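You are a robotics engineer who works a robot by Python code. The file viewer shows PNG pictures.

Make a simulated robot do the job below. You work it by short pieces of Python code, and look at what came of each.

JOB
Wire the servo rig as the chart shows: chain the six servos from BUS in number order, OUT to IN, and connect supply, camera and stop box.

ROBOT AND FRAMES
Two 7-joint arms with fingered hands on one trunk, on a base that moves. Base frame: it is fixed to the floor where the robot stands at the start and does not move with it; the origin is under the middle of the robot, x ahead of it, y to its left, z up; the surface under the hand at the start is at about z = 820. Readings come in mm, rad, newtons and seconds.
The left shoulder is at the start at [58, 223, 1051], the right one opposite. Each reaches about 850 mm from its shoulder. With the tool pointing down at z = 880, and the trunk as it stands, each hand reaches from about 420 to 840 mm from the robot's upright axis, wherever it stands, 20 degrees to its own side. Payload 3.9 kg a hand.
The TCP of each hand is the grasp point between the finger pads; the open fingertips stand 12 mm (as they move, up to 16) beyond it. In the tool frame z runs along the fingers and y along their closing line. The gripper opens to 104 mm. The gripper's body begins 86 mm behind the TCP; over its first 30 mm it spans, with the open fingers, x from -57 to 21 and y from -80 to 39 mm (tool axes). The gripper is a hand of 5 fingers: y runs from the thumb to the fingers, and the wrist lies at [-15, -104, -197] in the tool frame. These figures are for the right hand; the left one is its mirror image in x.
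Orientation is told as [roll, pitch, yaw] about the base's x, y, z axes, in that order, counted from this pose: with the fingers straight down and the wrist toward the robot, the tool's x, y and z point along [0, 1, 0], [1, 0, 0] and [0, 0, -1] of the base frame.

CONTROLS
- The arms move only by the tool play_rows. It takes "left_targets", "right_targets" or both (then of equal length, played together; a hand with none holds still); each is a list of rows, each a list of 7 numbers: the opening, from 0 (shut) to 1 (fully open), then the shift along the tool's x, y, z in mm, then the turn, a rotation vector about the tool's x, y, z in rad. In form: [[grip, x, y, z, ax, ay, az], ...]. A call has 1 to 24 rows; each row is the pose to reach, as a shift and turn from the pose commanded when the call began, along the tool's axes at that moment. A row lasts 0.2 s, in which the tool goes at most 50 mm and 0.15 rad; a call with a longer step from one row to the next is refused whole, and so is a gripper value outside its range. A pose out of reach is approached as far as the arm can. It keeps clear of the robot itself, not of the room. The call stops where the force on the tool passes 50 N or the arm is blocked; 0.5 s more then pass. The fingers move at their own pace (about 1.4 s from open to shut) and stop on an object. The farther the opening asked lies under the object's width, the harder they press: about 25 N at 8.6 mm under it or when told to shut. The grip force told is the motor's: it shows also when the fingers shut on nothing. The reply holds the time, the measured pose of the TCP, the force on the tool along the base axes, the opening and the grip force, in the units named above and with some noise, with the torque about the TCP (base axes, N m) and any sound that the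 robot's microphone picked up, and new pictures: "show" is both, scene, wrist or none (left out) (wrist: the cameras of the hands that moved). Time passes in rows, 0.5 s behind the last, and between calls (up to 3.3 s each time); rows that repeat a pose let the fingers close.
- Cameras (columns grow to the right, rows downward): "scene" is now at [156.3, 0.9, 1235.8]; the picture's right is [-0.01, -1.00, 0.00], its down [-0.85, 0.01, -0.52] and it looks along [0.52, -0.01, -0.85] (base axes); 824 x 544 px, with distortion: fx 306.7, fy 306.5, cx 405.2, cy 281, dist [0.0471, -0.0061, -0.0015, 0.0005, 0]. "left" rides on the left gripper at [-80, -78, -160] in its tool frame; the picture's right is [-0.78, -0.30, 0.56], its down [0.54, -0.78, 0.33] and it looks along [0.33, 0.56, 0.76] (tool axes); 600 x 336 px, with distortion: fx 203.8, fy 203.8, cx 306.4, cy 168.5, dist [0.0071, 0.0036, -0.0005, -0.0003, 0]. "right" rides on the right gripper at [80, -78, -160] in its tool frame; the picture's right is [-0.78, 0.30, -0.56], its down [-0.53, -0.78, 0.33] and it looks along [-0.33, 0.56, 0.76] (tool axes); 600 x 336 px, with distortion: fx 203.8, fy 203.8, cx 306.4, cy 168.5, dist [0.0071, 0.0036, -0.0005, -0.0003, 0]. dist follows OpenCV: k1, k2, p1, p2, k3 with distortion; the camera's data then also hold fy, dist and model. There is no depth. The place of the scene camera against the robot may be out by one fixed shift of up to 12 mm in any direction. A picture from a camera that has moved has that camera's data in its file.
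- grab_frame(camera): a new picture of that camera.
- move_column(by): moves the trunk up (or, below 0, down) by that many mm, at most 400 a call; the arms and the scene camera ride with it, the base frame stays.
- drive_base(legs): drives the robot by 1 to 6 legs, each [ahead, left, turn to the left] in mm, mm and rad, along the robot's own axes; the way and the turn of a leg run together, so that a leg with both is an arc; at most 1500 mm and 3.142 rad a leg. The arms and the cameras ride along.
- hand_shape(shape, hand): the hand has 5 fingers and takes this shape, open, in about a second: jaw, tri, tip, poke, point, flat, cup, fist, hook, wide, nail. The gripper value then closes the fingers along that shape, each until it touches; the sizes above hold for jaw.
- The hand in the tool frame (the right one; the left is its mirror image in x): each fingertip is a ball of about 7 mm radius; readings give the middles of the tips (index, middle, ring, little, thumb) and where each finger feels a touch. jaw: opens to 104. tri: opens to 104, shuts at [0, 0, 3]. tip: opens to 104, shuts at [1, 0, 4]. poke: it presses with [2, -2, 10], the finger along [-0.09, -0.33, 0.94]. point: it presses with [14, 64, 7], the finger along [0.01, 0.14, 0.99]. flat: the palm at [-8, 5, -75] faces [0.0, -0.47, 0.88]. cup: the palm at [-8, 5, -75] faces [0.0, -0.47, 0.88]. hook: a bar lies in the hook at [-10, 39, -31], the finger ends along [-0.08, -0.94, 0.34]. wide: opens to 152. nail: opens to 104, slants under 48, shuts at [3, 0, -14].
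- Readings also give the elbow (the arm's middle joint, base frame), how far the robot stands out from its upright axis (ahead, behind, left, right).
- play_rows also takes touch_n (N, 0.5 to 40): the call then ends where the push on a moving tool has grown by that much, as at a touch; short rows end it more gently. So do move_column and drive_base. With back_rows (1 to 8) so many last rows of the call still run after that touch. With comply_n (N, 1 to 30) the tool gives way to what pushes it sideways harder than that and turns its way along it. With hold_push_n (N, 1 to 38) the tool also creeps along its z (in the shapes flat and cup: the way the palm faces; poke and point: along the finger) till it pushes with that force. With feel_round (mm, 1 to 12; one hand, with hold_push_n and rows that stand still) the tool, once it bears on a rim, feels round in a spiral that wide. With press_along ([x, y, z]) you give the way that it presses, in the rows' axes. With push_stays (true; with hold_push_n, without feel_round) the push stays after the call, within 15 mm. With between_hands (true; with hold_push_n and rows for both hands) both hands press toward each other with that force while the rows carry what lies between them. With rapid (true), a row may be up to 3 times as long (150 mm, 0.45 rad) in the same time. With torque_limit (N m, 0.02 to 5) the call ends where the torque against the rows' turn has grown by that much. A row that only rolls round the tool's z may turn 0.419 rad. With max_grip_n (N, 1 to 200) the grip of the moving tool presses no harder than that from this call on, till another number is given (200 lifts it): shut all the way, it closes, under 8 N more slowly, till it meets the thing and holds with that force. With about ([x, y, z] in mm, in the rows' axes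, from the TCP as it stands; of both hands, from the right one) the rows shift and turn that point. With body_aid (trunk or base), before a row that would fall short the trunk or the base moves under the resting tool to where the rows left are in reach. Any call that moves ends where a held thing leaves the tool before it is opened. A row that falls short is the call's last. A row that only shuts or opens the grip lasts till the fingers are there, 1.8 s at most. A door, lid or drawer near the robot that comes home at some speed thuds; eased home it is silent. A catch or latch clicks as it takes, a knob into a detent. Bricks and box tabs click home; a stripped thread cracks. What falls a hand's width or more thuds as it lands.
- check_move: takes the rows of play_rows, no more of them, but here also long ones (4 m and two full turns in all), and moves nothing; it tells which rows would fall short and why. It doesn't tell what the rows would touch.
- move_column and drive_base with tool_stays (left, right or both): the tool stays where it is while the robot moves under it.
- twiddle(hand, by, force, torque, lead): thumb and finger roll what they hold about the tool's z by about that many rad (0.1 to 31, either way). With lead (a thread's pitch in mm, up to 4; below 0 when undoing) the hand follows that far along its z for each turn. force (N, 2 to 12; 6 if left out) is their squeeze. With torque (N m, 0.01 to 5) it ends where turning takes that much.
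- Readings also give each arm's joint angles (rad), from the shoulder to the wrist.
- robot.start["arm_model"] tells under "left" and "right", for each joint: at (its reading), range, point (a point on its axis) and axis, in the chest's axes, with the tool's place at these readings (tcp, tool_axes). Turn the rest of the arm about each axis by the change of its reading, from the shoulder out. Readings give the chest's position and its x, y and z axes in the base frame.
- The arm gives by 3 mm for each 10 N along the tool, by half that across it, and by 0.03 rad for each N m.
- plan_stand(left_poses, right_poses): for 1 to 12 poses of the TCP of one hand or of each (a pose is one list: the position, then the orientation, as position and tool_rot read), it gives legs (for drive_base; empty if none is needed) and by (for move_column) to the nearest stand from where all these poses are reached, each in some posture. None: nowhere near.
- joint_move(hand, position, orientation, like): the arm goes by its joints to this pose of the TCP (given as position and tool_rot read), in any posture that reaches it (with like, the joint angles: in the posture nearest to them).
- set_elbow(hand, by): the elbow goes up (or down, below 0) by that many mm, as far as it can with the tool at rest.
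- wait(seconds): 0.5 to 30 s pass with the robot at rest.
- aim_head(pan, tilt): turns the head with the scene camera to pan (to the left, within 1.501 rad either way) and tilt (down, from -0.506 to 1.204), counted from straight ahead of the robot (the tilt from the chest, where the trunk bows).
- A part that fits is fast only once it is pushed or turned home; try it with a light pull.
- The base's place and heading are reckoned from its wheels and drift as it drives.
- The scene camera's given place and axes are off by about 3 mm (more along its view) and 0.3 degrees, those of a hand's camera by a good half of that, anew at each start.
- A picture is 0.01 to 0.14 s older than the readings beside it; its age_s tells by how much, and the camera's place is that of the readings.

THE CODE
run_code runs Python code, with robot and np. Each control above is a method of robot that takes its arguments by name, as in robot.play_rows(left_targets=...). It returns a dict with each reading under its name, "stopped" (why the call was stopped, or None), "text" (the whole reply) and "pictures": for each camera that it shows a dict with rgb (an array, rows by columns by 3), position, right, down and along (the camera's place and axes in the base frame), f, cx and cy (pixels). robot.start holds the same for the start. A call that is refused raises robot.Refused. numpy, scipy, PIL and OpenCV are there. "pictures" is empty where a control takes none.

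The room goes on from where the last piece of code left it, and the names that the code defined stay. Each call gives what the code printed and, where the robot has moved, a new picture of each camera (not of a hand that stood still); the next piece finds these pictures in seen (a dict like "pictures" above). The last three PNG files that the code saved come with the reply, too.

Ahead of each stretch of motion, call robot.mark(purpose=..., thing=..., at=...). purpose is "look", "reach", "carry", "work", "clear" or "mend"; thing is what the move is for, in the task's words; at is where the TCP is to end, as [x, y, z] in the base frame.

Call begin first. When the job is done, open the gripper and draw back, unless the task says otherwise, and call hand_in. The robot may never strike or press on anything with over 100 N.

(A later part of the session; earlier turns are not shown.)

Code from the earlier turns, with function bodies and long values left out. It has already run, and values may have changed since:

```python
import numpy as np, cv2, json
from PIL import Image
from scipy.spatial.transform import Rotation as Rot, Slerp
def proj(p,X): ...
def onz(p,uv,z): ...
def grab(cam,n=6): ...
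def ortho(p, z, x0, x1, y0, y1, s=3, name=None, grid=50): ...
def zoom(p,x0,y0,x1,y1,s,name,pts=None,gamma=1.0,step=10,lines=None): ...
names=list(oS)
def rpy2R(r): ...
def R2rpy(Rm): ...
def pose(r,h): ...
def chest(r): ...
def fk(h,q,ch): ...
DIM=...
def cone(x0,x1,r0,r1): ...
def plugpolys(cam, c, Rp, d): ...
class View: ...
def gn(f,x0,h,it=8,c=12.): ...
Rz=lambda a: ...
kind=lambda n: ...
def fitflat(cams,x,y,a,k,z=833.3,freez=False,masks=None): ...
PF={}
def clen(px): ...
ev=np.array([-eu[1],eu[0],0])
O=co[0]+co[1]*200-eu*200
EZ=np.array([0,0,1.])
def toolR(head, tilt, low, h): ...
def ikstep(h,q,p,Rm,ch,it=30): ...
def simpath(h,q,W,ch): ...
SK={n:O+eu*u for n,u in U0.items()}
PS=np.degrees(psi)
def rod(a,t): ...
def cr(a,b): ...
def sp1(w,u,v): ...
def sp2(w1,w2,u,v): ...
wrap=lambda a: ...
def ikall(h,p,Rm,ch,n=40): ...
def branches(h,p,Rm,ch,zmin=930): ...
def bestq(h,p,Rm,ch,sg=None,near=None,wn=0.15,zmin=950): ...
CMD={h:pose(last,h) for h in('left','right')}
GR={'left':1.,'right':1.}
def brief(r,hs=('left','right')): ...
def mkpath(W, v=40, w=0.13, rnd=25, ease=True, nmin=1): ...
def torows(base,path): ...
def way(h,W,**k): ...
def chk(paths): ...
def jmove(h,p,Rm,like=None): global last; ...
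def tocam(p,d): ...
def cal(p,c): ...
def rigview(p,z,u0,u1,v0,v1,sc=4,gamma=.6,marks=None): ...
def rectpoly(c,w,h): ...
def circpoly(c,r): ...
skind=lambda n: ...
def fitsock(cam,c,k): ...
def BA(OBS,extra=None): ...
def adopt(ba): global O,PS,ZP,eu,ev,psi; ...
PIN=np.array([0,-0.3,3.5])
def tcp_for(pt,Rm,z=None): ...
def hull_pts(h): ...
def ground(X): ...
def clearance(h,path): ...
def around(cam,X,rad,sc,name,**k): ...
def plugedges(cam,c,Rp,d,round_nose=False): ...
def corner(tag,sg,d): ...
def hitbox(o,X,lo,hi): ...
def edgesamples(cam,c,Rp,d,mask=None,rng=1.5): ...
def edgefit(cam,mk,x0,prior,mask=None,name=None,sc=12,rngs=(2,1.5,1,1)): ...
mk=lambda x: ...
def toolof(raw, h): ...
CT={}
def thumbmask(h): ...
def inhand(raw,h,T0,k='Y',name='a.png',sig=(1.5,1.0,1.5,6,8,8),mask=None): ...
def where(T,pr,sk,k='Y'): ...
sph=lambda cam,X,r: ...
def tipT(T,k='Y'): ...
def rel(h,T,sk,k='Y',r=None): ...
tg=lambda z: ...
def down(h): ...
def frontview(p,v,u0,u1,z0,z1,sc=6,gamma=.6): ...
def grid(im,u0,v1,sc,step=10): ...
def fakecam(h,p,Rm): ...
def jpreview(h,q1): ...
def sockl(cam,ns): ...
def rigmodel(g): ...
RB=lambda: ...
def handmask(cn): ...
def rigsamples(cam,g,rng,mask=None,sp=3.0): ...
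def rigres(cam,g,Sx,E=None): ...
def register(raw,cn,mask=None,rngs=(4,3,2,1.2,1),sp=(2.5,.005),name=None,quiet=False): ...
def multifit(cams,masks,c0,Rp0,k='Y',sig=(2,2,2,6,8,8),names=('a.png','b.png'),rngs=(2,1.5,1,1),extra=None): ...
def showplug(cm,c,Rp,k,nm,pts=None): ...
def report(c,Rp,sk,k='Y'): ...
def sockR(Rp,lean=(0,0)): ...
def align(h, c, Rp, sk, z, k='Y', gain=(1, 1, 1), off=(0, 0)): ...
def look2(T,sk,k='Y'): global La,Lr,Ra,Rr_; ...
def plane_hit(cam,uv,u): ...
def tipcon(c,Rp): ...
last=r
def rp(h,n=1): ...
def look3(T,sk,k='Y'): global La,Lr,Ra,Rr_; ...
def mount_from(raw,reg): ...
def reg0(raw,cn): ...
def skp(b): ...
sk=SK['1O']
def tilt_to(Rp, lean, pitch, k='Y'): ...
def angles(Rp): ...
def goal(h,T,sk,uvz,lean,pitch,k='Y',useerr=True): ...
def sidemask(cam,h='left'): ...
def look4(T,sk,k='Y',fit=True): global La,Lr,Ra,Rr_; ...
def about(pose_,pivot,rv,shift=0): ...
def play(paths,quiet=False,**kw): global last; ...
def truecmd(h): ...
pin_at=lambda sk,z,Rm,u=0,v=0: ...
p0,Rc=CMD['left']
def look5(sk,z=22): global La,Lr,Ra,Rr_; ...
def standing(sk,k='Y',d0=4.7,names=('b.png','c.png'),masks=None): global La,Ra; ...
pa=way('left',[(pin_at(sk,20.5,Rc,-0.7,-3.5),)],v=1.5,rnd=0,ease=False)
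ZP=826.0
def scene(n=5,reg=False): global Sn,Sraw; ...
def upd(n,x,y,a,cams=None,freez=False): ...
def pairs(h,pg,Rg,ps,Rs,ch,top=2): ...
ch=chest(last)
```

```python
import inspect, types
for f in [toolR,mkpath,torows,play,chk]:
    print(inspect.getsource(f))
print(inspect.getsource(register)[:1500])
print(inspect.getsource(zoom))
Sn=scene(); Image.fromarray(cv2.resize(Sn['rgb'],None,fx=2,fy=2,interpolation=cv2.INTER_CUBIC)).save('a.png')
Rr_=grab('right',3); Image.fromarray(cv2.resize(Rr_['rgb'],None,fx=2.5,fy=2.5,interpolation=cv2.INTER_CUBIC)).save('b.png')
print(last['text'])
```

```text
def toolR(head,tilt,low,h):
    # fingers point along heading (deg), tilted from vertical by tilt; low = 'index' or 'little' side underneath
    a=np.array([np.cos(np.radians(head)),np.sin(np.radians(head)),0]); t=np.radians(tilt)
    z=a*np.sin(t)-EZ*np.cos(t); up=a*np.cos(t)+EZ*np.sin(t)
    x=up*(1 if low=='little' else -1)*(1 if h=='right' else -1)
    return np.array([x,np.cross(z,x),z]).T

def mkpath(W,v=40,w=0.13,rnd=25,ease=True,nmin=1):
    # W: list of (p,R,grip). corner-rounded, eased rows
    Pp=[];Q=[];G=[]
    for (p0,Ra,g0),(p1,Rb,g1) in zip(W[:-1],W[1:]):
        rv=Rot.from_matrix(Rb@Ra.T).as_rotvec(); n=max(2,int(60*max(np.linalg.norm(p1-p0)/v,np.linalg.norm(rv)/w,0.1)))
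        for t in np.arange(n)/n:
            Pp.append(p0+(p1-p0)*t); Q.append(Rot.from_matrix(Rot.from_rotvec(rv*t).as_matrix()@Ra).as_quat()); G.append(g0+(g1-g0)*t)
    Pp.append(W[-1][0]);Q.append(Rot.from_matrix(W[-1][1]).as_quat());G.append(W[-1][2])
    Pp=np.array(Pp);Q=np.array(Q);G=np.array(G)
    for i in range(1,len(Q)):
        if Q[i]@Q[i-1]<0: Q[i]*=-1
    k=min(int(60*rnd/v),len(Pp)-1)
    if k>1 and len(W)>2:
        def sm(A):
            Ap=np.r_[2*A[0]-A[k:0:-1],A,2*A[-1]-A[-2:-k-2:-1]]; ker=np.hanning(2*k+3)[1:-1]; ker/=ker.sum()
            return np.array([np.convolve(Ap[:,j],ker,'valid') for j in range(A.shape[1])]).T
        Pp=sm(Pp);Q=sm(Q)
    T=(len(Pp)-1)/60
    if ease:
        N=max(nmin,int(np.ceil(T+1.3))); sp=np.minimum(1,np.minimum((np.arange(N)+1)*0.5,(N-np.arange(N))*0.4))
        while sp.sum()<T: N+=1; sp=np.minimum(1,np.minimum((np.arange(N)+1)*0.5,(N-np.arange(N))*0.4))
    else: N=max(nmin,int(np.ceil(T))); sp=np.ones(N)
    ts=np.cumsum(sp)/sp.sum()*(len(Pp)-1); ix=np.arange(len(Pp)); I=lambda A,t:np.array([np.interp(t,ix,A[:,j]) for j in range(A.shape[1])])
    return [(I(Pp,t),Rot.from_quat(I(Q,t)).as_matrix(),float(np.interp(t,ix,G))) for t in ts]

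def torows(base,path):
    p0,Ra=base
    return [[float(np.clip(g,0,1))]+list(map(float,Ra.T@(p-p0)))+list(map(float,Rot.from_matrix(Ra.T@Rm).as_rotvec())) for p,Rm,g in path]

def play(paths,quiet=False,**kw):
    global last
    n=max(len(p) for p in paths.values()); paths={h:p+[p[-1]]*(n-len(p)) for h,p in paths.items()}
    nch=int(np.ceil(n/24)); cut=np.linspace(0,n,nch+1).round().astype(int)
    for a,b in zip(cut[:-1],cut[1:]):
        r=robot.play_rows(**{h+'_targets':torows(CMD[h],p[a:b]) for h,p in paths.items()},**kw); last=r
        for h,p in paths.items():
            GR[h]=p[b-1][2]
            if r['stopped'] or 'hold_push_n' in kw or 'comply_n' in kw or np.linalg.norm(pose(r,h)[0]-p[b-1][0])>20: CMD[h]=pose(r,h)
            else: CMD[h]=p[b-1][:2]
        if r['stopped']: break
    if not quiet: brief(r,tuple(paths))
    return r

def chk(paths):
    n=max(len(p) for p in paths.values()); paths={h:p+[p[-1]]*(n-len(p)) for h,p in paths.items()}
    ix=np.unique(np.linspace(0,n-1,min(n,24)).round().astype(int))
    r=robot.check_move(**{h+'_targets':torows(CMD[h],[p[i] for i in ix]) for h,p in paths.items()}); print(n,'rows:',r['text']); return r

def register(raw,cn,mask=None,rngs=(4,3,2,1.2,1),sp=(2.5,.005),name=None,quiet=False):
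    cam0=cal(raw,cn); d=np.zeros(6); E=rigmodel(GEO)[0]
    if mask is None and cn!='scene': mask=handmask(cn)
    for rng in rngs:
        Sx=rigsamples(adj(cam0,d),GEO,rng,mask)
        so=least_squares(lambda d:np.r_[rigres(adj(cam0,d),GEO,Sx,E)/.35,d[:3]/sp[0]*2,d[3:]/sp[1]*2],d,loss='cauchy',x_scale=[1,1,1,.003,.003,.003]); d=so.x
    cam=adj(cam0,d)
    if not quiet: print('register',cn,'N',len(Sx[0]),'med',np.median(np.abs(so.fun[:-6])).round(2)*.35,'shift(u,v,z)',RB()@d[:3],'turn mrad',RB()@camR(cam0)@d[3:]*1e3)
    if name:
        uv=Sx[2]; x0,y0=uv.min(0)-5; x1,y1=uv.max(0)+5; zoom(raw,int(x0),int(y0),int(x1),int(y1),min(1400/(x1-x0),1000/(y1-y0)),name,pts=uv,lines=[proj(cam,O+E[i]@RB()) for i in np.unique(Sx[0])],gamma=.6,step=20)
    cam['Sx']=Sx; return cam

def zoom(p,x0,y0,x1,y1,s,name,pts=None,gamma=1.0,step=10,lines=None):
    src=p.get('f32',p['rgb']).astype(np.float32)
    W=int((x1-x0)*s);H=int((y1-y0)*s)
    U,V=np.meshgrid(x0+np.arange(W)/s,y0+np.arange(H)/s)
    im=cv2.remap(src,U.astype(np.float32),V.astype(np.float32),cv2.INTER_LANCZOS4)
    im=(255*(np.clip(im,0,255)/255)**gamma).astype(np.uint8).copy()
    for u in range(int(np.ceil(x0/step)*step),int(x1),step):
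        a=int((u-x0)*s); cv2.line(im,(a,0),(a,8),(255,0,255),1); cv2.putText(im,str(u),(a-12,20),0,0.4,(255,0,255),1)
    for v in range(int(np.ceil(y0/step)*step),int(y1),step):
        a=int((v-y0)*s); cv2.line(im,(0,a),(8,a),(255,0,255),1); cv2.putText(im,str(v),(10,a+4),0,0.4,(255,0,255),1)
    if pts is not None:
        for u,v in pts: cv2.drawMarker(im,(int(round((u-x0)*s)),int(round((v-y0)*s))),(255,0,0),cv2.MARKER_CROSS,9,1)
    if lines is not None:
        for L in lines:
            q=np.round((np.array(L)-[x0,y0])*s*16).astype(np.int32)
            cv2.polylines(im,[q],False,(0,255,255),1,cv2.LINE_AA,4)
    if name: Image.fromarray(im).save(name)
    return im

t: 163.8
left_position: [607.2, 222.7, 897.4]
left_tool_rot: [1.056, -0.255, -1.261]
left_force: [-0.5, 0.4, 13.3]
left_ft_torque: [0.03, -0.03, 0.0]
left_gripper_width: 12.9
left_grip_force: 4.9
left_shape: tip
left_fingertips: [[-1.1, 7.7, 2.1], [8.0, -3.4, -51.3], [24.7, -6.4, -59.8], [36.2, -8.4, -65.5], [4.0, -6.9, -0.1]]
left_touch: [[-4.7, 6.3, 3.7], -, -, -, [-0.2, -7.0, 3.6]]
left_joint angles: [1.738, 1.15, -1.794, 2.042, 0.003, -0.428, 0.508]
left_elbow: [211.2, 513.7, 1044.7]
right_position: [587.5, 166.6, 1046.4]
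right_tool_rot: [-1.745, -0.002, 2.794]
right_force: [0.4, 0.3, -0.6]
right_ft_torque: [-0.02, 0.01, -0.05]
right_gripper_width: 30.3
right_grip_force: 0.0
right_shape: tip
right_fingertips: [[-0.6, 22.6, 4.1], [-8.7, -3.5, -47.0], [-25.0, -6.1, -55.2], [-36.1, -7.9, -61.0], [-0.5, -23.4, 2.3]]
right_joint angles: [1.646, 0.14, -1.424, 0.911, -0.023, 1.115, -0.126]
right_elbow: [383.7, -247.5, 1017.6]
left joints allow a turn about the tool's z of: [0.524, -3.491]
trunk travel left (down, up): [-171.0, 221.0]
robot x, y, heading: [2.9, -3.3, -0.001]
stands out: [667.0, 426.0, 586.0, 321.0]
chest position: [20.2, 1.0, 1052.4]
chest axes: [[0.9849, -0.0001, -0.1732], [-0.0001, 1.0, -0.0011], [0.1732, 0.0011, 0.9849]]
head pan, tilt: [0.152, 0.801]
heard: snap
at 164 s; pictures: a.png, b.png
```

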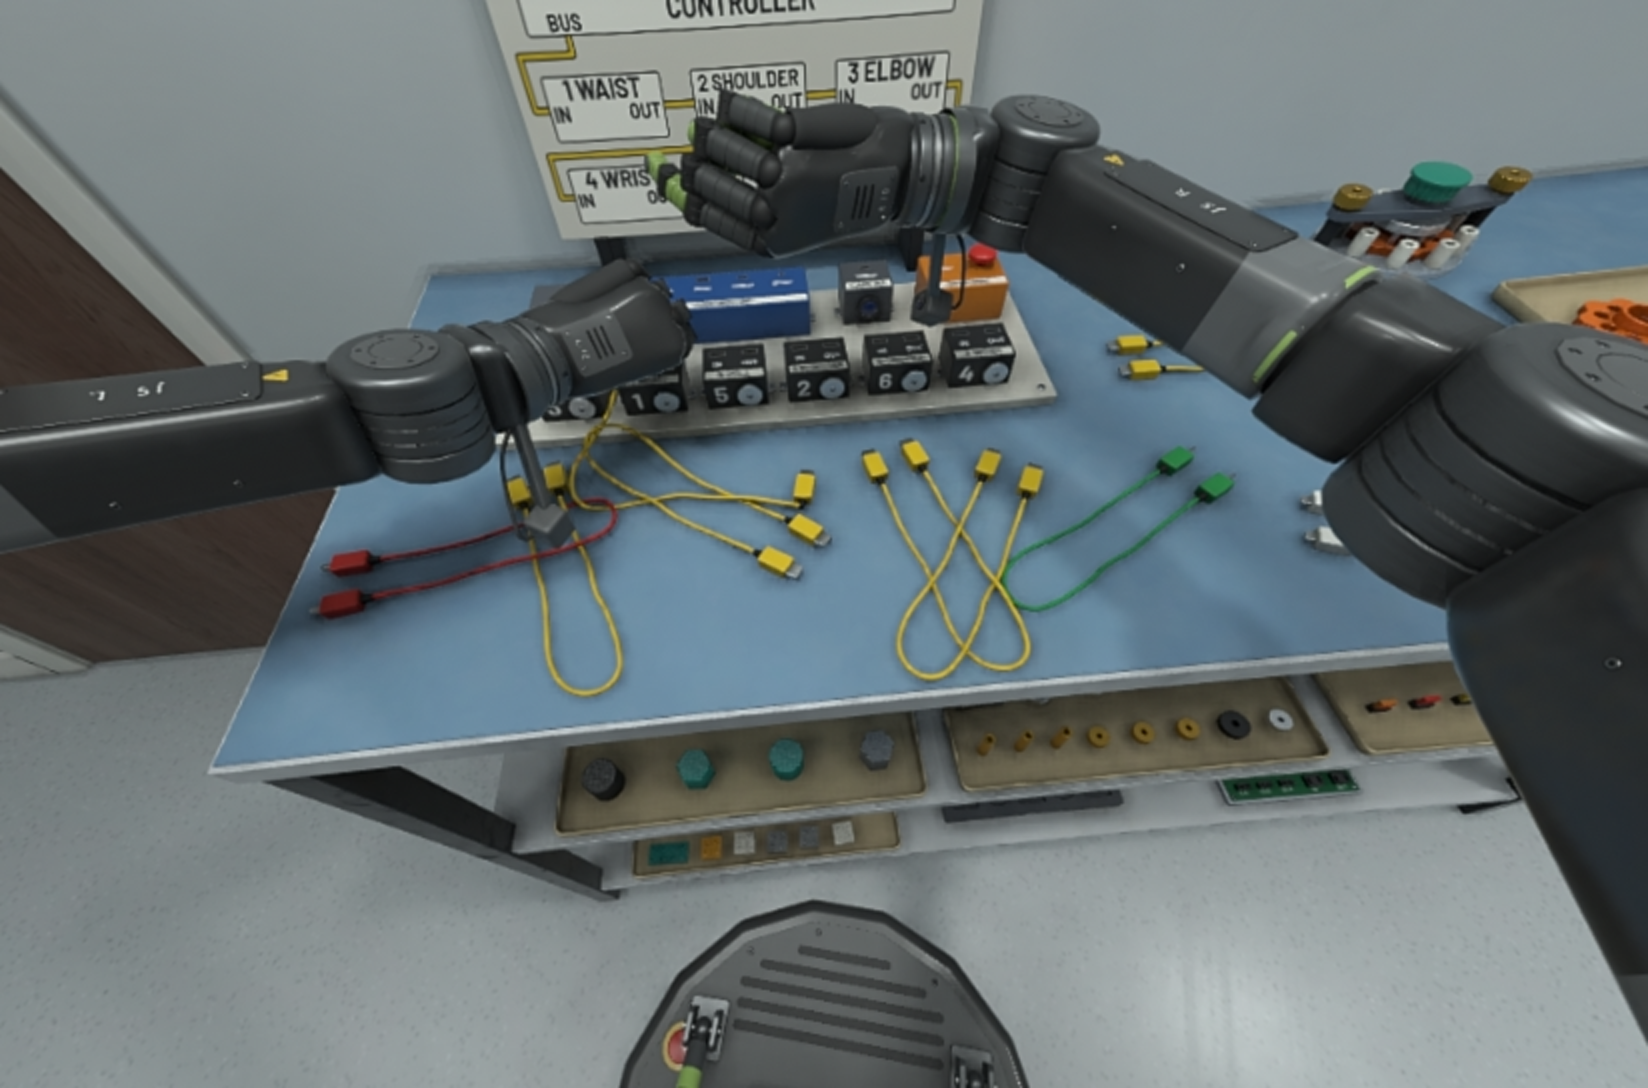

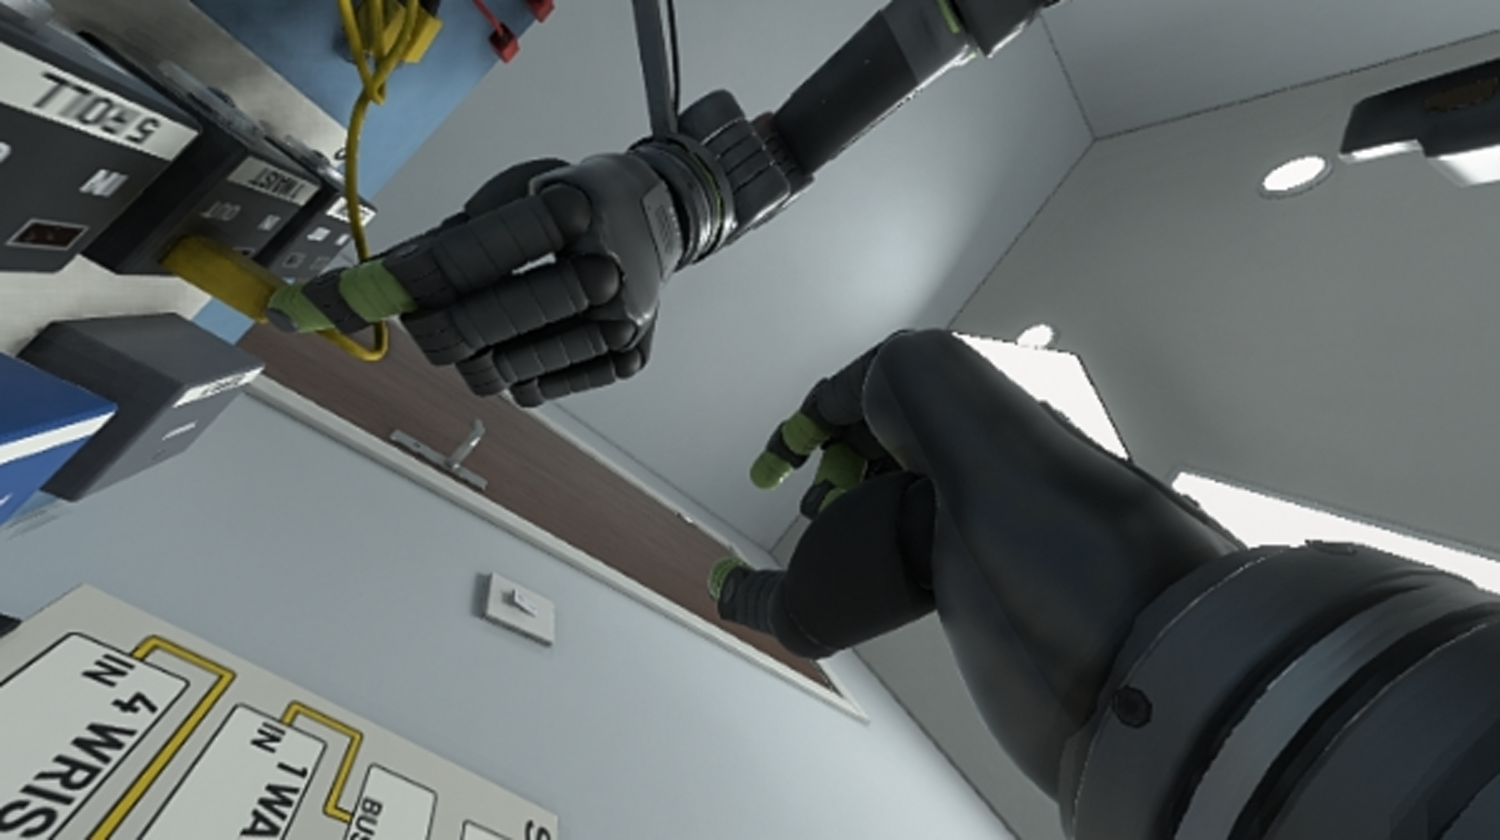

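```python
for n in ['A2','B1','B2']: upd(n,*PF[n][[0,1,3]])
ortho(Sn,824,330,700,-150,450,2.5,'a.png')
ch=chest(last)
def obs_pose(h,uvz,head,tilt):
    Rm=toolR(head,tilt,'index',h); return O+np.array(uvz)@RB()-Rm@CT[h][0],Rm
for head,tilt in((50,90),(55,85),(45,90),(60,95)):
    p,Rm=obs_pose('right',(530,-55,75),head,tilt); c_=fakecam('right',p,Rm); b=bestq('right',p,Rm,ch,near=np.array(last['right_joint angles']))
    print(head,tilt,p,RB()@(p-O),[proj(c_,SK[n])[0].round().tolist() for n in('5O','2I','6I','1I','BUS')],b and (b[0],round(b[1],2),b[2]))
def pickpose(n,h,back=6,z=830.2,tilt=30):
    x,y,_,a=PF[n]; Rg=toolR(a,tilt,'little',h); d=np.array([np.cos(np.radians(a)),np.sin(np.radians(a)),0])
    return np.array([x,y,z])-d*back-Rg@PIN,Rg
pg,Rg=pickpose('B1','left'); Ri=toolR(PS,60,'index','left')
for o in pairs('left',pg,Rg,pin_at(SK['5O'],30,Ri),Ri,ch): print(o)
```

```text
A2 [506.92  80.91 826.     0.8 ] 11.2
B1 [ 463.25   73.18  826.   -117.5 ] 7.9
B2 [ 428.53   91.54  826.   -112.26] 6.8
50 90 [ 706.8   -26.49 1022.91] [371.96  29.27 156.66] [[224.0, 67.0], [215.0, 67.0], [189.0, 65.0], [239.0, 68.0], [203.0, 122.0]] (array([ 1.72,  0.39, -1.53,  0.75, -0.04,  1.16,  0.  ]), np.float64(0.71), array([ 369.41, -330.72, 1037.89]))
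55 85 [ 695.22  -18.01 1008.56] [360.95  20.08 142.31] [[227.0, 97.0], [217.0, 97.0], [193.0, 98.0], [241.0, 97.0], [208.0, 150.0]] (array([ 1.72,  0.34, -1.53,  0.65, -0.12,  1.29,  0.08]), np.float64(0.62), array([ 375.14, -312.62, 1039.84]))
45 90 [ 721.77  -30.95 1022.91] [379.91  42.72 156.66] [[236.0, 49.0], [226.0, 48.0], [200.0, 47.0], [251.0, 50.0], [215.0, 106.0]] (array([ 1.71,  0.41, -1.53,  0.79, -0.04,  1.06,  0.  ]), np.float64(0.75), array([ 367.39, -336.35, 1037.68]))
60 95 [ 672.11  -28.24 1036.64] [365.29  -4.82 170.39] [[186.0, 87.0], [175.0, 86.0], [145.0, 83.0], [202.0, 89.0], [158.0, 143.0]] (array([ 1.69,  0.38, -1.46,  0.71, -0.03,  1.38, -0.05]), np.float64(0.63), array([ 370.24, -327.52, 1030.94]))
(np.float64(0.4445954478214658), (array([ 1.74,  0.96, -1.73,  2.02,  1.5 , -0.62,  0.77]), np.float64(0.49532110573270227), array([ 263.96,  479.17, 1041.69])), (array([ 1.86,  0.87, -1.83,  1.95,  0.46, -0.61,  0.06]), np.float64(0.5654295917146159), array([ 283.45,  461.47, 1066.96])))
(np.float64(0.13085942258895758), (array([ 1.4 ,  0.95, -1.31,  2.02, -1.73,  0.83, -2.41]), np.float64(0.49532110573270227), array([255.74, 477.28, 980.71])), (array([ 1.28,  0.83, -1.1 ,  1.95, -2.52,  0.82,  2.67]), np.float64(0.33673399579939733), array([272.42, 453.05, 950.24])))
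at 164 s; pictures: a.png
```

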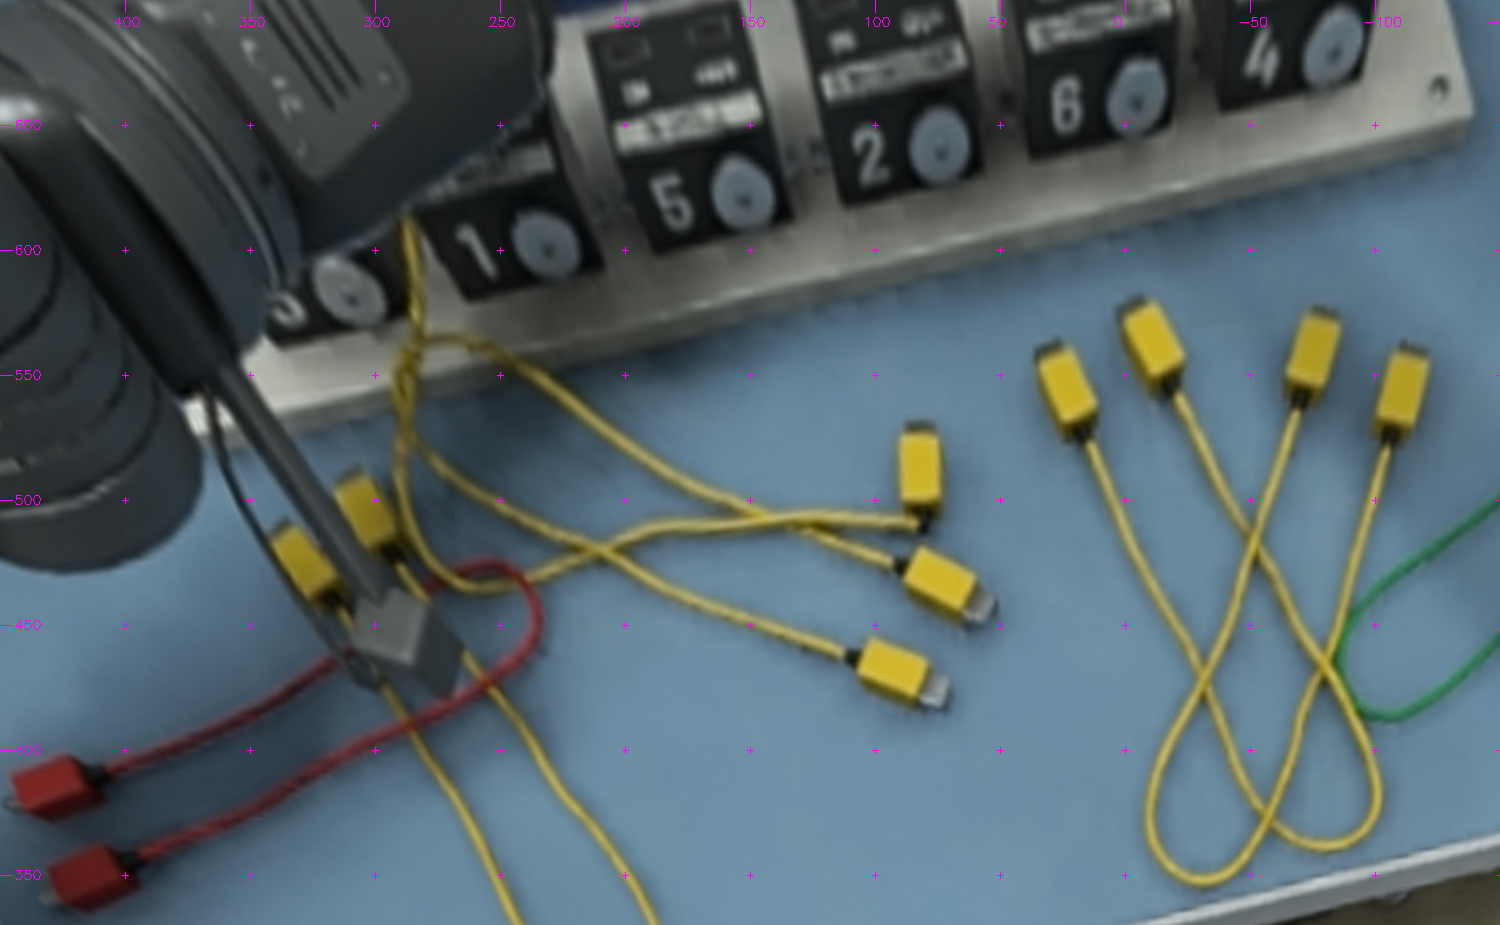

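```python
Sn=scene(12)
around(Sn,[490,180,823],45,14,'a.png',gamma=.8)
Ri_r=toolR(PS,60,'index','right')
for tilt in(30,24):
    pg,Rg=pickpose('A2','right',tilt=tilt)
    for o in pairs('right',pg,Rg,pin_at(SK['2I'],30,Ri_r),Ri_r,ch): print(o)
    Hh,rr=hull_pts('right'); print((pg+Hh@Rg.T).round()[3:8])
```

```text
(np.float64(-0.029909303014986954), (array([ 1.93, -0.32, -1.94,  1.31, -1.73,  1.88,  0.15]), np.float64(0.07796974668617912), array([ 359.95, -101.6 , 1096.3 ])), (array([ 1.48,  0.3 , -1.31,  1.51, -2.16,  0.6 ,  2.25]), np.float64(0.7003800804607763), array([ 368.29, -301.44,  967.41])))
(np.float64(-0.08789844446017851), (array([ 2.03, -0.36, -2.04,  1.31,  1.54, -1.78, -2.98]), np.float64(0.020856036146051693), array([ 349.64,  -90.24, 1121.67])), (array([ 1.48,  0.3 , -1.31,  1.51,  0.98, -0.6 , -0.89]), np.float64(0.7003800804607763), array([ 368.29, -301.44,  967.41])))
[[440.  55. 832.]
 [455.  55. 831.]
 [468.  55. 839.]
 [418.  54. 870.]
 [483.  45. 882.]]
(np.float64(-0.035269034283414866), (array([ 1.95, -0.32, -1.94,  1.25, -1.65,  1.87,  0.04]), np.float64(0.07649909627038537), array([ 358.98, -101.16, 1100.79])), (array([ 1.48,  0.3 , -1.31,  1.51, -2.16,  0.6 ,  2.25]), np.float64(0.7003800804607763), array([ 368.29, -301.44,  967.41])))
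[[441.  55. 839.]
 [455.  55. 835.]
 [469.  55. 843.]
 [423.  54. 879.]
 [489.  45. 883.]]
at 164 s; pictures: a.png
```

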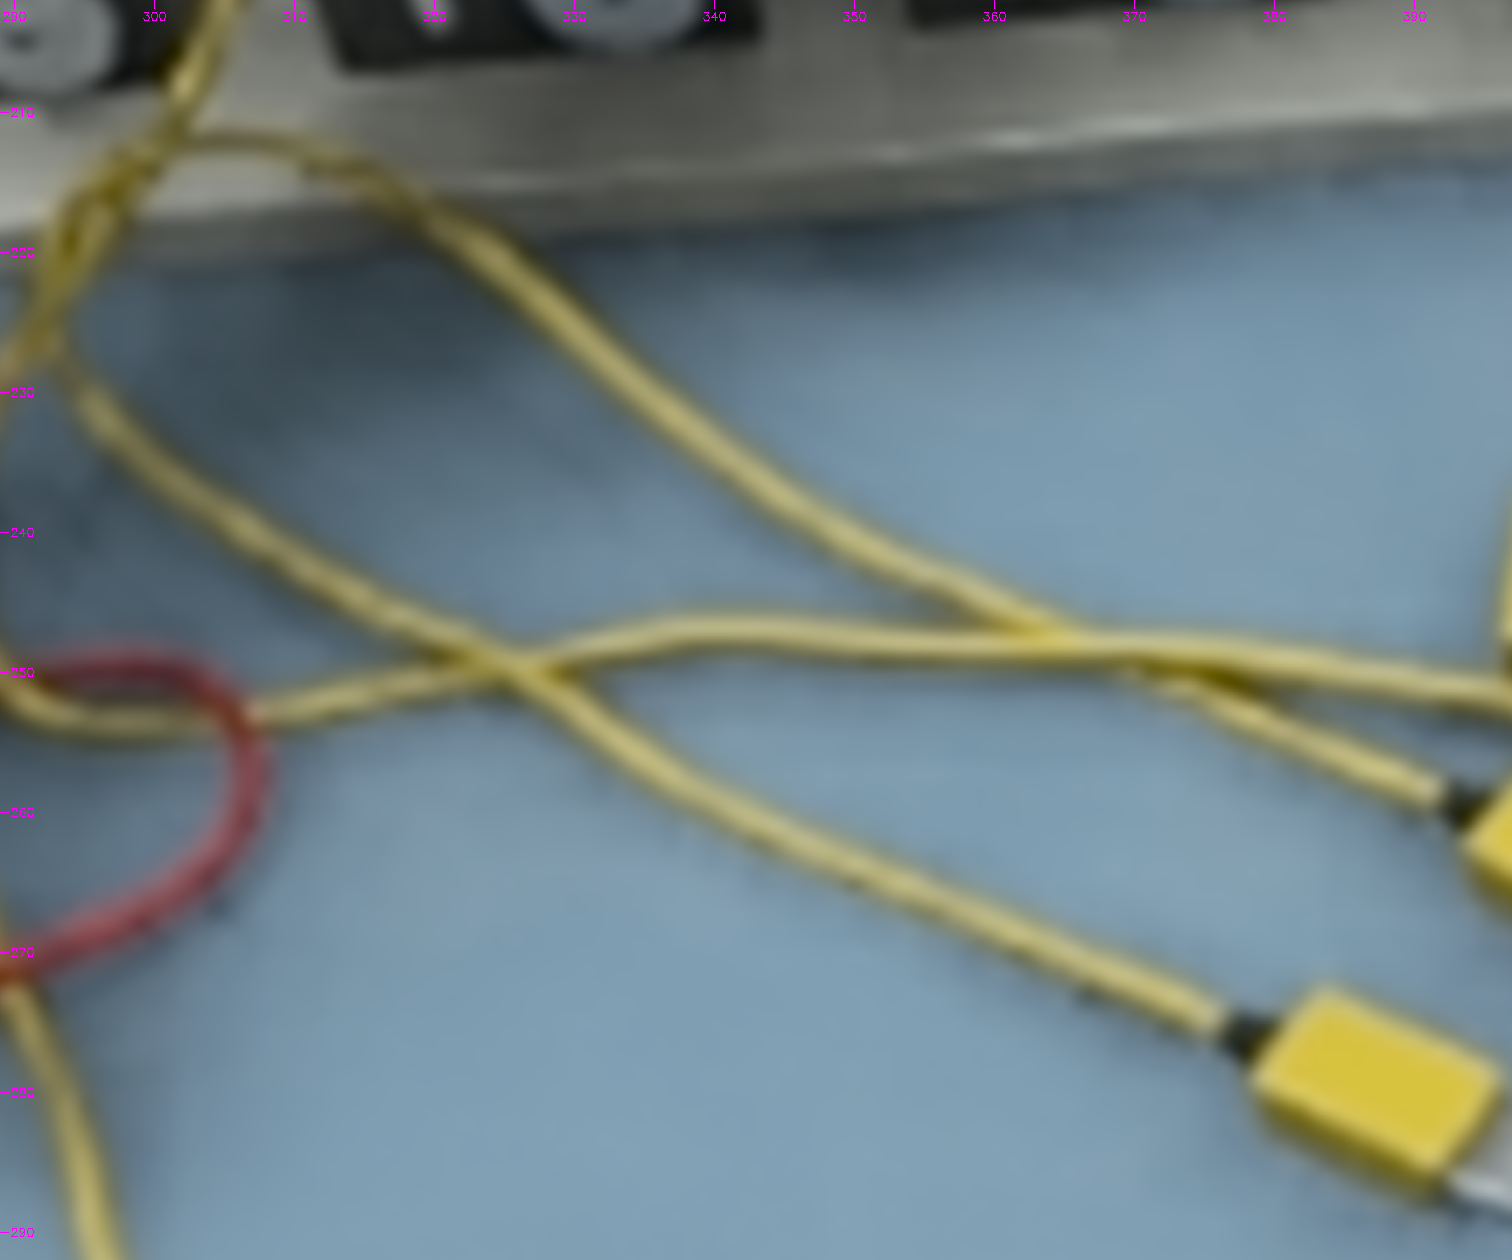

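```python
pg,Rg=pickpose('B2','left',tilt=28)
p0,R0=CMD['left']
pL=[(p0+EZ*6,R0,0.2),(p0+EZ*12,R0,0.25)]
sv=CMD['left'],GR['left']; CMD['left']=pL[-1][:2]; GR['left']=0.25
p1=pL[-1][0]-ev*45+EZ*18
pL+=way('left',[(p1,R0),(pg+EZ*75+np.array([25,20,0]),Rot.from_rotvec(0.8*Rot.from_matrix(Rg@R0.T).as_rotvec()).as_matrix()@R0),(pg+EZ*20,Rg)],v=35,w=0.13)
CMD['left'],GR['left']=sv
po,Ro=obs_pose('right',(530,-55,80),52,88)
pR=way('right',[(po,Ro)],v=35)
print(len(pL),len(pR)); clearance('left',pL); clearance('right',pR); chk({'left':pL,'right':pR});
```

```text
18 8
min clearance [ 37. 100.  94.  31.  29.  38.  66.  41. 100.  61.  96.  86.]
min clearance [ 46. 140. 128. 206. 194. 178. 204. 135. 168. 137. 233. 138.]
18 rows: every row is in reach
left fingertips at the last pose, as now bent (base frame): [[439.0, 93.0, 853.0], [442.0, 128.0, 895.0], [446.0, 146.0, 894.0], [449.0, 159.0, 895.0], [427.0, 104.0, 852.0]]
right fingertips at the last pose, as now bent (base frame): [[688.0, -6.0, 1022.0], [677.0, -62.0, 1032.0], [675.0, -70.0, 1049.0], [672.0, -76.0, 1060.0], [723.0, -35.0, 1022.0]]
at 164 s; pictures: scene
```

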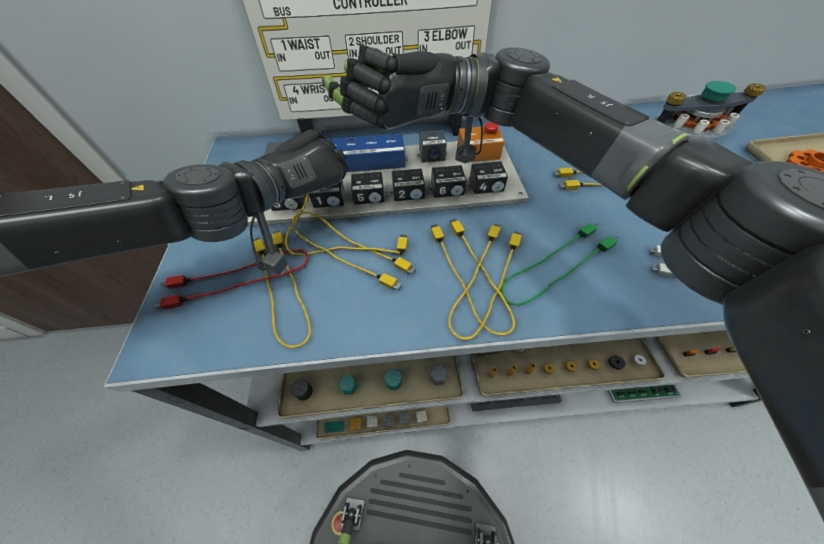

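```python
robot.mark(purpose="clear",thing="yellow lead's plug in servo 1 OUT",at=list(map(float,pL[7][0])))
r=play({'left':pL[:8],'right':pR})
Lr=grab('left',2); Image.fromarray(cv2.resize(Lr['rgb'],None,fx=2,fy=2)).save('a.png')
```

```text
t 166.3 stopped None
  left [523.1 176.8 916.9] dcmd [0.5  0.11 1.75] drot [ 28.08 -58.12 -56.19] F [-0.6, -1.4, 0.0] T [0.0, 0.01, -0.01] w 25.5 gf 0.0 q [ 2.05  1.14 -1.89  2.29  0.66 -0.72  0.58] 
    tips [0.6, 20.3, 3.3] [0.4, -20.6, 2.7]
  right [ 702.3  -22.2 1021.4] dcmd [-0.1   0.7  -0.84] drot [ 2.69 72.49 46.65] F [0.0, 0.8, -0.4] T [0.01, 0.01, -0.02] w 30.3 gf 0.1 q [ 1.72  0.39 -1.48  0.74 -0.12  1.21  0.06] 
    tips [-0.6, 22.6, 4.1] [-0.5, -23.4, 2.3]
   left joints allow a turn about the tool's z of [4.014, -1.396]
   right joints allow a turn about the tool's z of [2.443, -1.92]
at 166 s; pictures: scene, right, left, a.png
```

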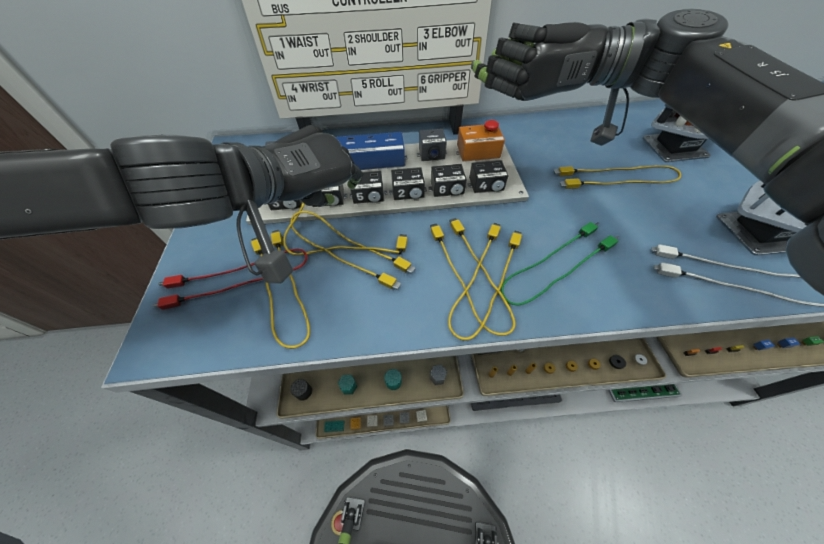

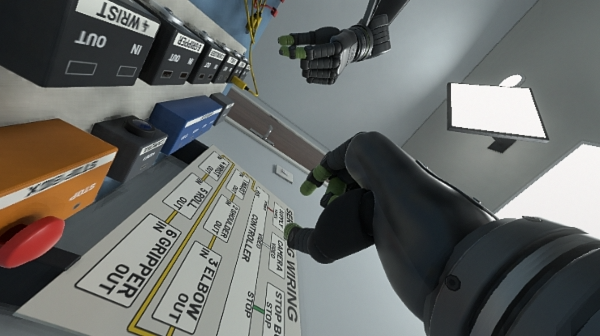

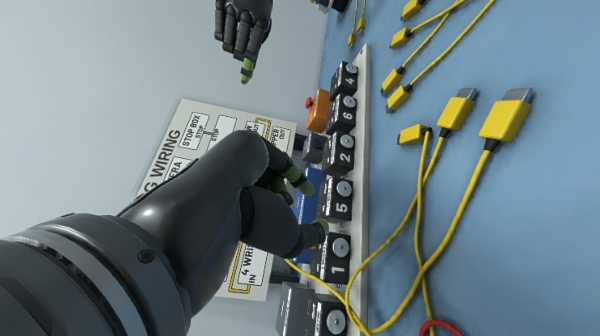

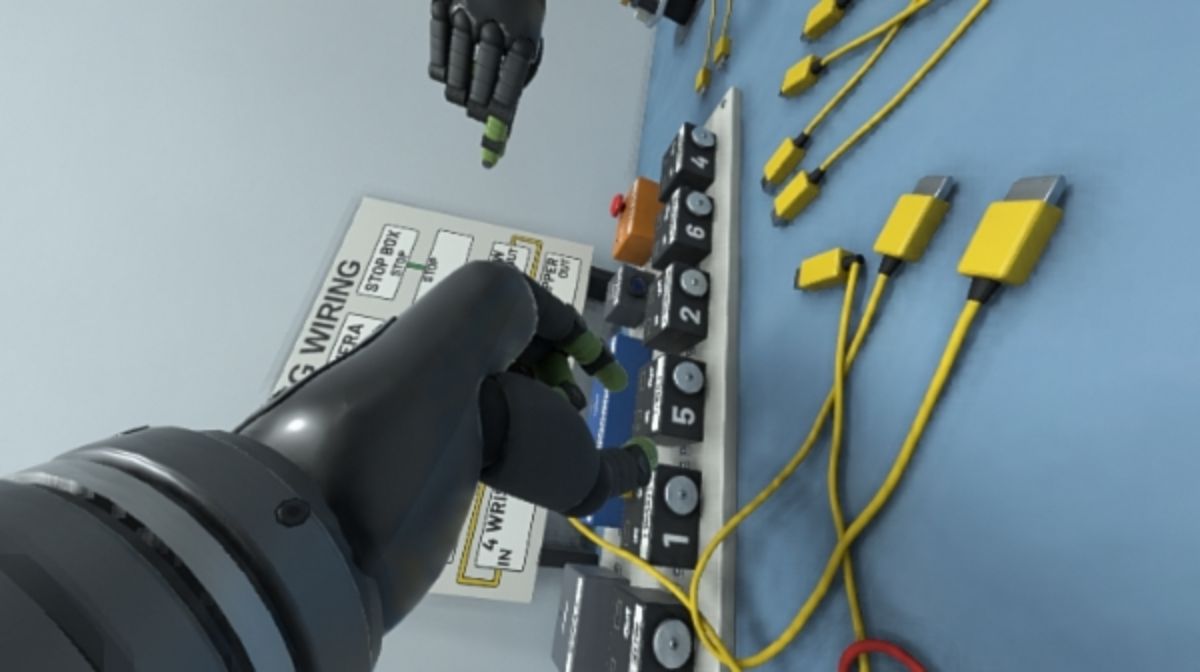

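```python
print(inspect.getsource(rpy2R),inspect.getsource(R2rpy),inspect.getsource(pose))
R0=np.array([[0,1,0],[1,0,0],[0,0,-1.]]).T
brief(last)
import builtins
G_=set()
for k,v in list(globals().items()):
    if isinstance(v,types.FunctionType) and v.__globals__ is globals():
        def names(c):
            s=set(c.co_names)
            for x in c.co_consts:
                if isinstance(x,types.CodeType): s|=names(x)
            return s
        G_|={n for n in names(v.__code__) if n in globals() and not isinstance(globals()[n],(types.FunctionType,types.ModuleType))}
print(sorted(G_))
Sn=scene(8)
for n,g in (('F1',(735,-212,101)),('F2',(698,-219,102)),('W1',(541,-337,80)),('W2',(504,-330,80)),('G1',(576.5,-230,-47)),('G2',(549,-256,-48))): upd(n,*g)
```

```text
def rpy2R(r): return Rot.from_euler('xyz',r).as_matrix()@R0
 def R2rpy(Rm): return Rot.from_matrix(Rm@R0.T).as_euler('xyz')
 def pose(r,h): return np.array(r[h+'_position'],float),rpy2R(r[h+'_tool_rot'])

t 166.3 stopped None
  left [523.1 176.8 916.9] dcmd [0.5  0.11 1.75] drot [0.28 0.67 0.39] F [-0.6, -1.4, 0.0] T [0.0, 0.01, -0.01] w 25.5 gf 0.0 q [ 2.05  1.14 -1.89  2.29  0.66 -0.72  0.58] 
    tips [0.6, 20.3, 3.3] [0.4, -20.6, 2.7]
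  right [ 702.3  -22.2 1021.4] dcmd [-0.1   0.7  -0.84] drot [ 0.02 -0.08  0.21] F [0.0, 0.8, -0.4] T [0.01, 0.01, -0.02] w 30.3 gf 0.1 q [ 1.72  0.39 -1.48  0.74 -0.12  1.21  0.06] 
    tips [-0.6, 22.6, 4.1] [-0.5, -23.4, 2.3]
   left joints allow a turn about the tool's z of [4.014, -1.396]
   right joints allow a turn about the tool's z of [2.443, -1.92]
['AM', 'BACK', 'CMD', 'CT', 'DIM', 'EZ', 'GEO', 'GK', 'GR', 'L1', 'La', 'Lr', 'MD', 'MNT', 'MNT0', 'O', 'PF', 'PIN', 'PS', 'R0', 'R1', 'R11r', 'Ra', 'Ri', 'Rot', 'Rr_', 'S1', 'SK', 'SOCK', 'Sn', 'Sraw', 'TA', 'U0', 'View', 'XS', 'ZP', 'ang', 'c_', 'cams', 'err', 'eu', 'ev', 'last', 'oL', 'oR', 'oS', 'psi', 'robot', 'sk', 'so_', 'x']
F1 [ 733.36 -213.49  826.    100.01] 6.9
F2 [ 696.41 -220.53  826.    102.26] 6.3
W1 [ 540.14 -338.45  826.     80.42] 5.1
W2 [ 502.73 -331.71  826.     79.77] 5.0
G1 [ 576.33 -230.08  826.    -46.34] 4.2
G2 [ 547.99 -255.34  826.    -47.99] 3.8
at 166 s; pictures: none, as the robot has not moved
```

```python
def fl(p): return list(map(float,p))
pg,Rg=pickpose('B2','left',tilt=28)
robot.mark(purpose="reach",thing="yellow lead's plug (for servo 5 OUT)",at=fl(pg))
play({'left':way('left',[(pg+EZ*60+np.array([15,15,0]),Rot.from_rotvec(0.75*Rot.from_matrix(Rg@CMD['left'][1].T).as_rotvec()).as_matrix()@CMD['left'][1]),(pg+EZ*14,Rg)],v=35)})
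def owncam(h,n=5):
    # hand camera placed by the (truer) pose reading
    raw=grab(h,n); p,Rm=pose(last,h); q=dict(raw); q['position']=p+Rm@CT[h][0]; q['right'],q['down'],q['along']=(Rm@CT[h][1]).T
    print('tag-reading',toolof(raw,h)[0]-p); return raw,cal(raw,h)
Lr,La=owncam('left')
f_,e=fitflat([La],*PF['B2'][[0,1,3]],'Y',z=ZP); print(f_,e,PF['B2'])
showplug(La,f_[:3],Rz(np.radians(f_[3])),'Y','a.png')
```

```text
t 169.0 stopped None
  left [432.6  97.5 847.9] dcmd [ 0.9  -1.    0.61] drot [0.51 0.54 0.49] F [-0.3, -0.3, -0.6] T [0.01, -0.02, 0.03] w 25.5 gf 0.1 q [ 1.89  1.06 -1.83  2.23  1.28 -0.67  1.09] 
    tips [0.6, 20.3, 3.3] [0.4, -20.6, 2.7]
   left joints allow a turn about the tool's z of [0.175, -2.967]
tag-reading [-0.98 -1.83 -0.62]
[ 428.38   90.09  826.   -112.49] 11.048855562107097 [ 428.53   91.54  826.   -112.26]
at 169 s; pictures: scene, left, a.png
```

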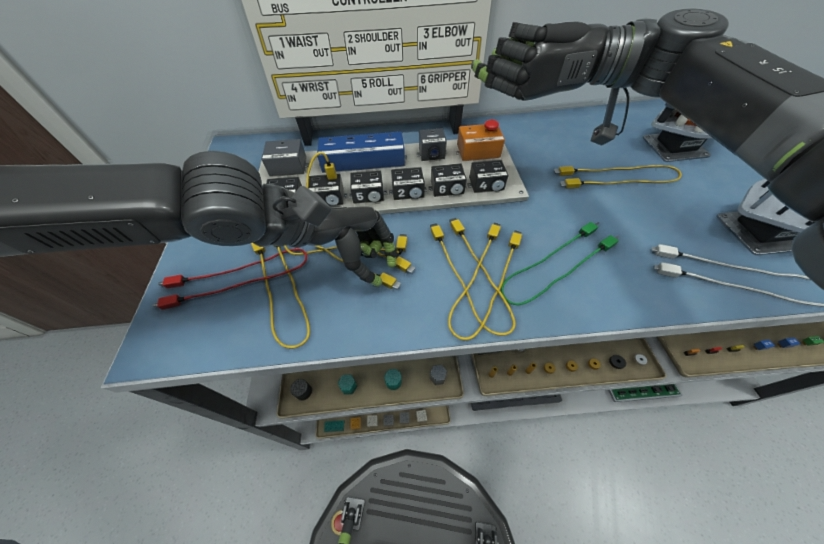

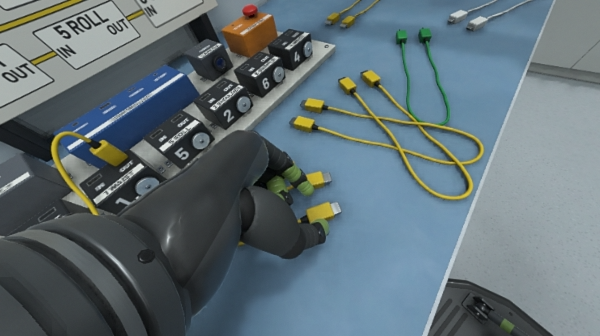

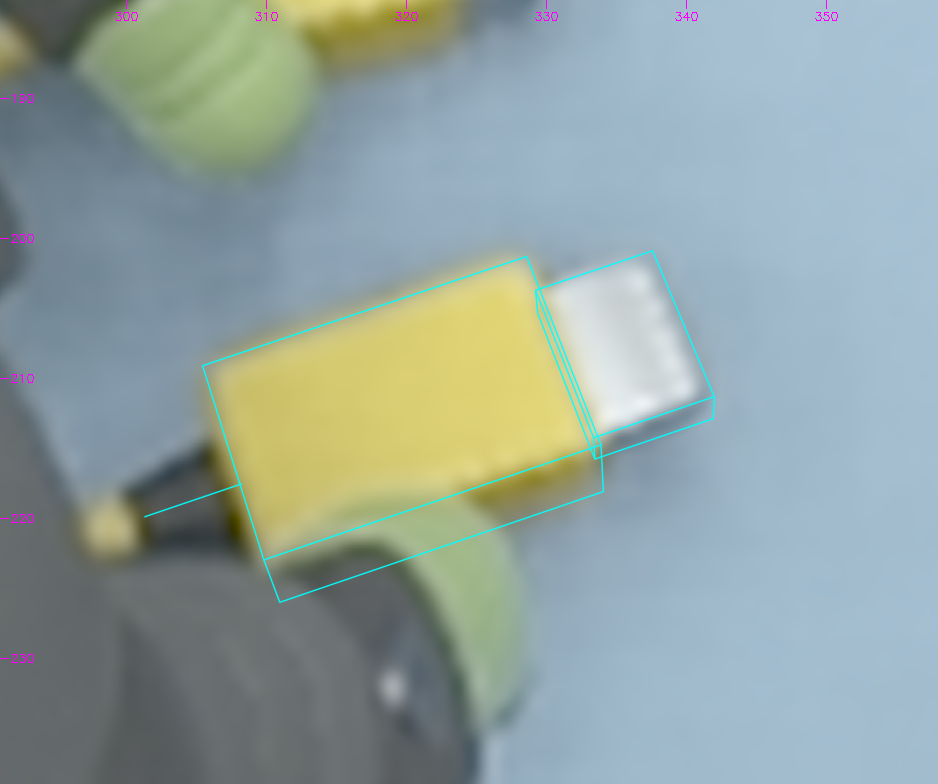

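```python
pg,Rg=pickpose('B2','left',tilt=28,z=829.8)
pth=way('left',[(pg,Rg,0.22)],v=10)+[(pg,Rg,0.11),(pg,Rg,0.11)]
play({'left':pth})
print(last['left_touch'])
Lr,La=owncam('left')
f_,e=fitflat([La],*PF['B2'][[0,1,3]],'Y',z=ZP,masks=[thumbmask('left')]); print(f_,e,PF['B2'])
showplug(La,f_[:3],Rz(np.radians(f_[3])),'Y','a.png')
pt,Rt=toolof(Lr,'left'); T=(Rt.T@(f_[:3]-pt),Rt.T@Rz(np.radians(f_[3]))); print(T)
```

```text
t 171.1 stopped None
  left [431.8  97.8 833.7] dcmd [ 0.1  -0.7   0.81] drot [0.46 0.43 0.49] F [-0.8, 0.1, -1.4] T [0.04, 0.0, 0.0] w 12.6 gf 6.4 q [ 1.85  1.05 -1.84  2.22  1.23 -0.65  1.1 ] 
    tips [-1.4, 12.4, 3.9] [-0.1, -14.4, 3.1]
   left_mean force [0.33, -0.05, -0.18]
   left_touch [[-0.8, 8.2, 4.5], None, None, None, [0.0, -8.6, 3.7]]
   right_mean force [-0.19, 0.16, 0.1]
   left joints allow a turn about the tool's z of [0.175, -2.967]
[[-0.8, 8.2, 4.5], None, None, None, [0.0, -8.6, 3.7]]
tag-reading [ 0.11 -2.    0.3 ]
[ 430.72   90.04  826.   -112.9 ] 8.225017290035783 [ 428.53   91.54  826.   -112.26]
(array([-1.42,  1.13,  9.76]), array([[-0.89, -0.02, -0.46],
       [-0.02,  1.  , -0.01],
       [ 0.46, -0.  , -0.89]]))
at 171 s; pictures: scene, left, a.png
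```

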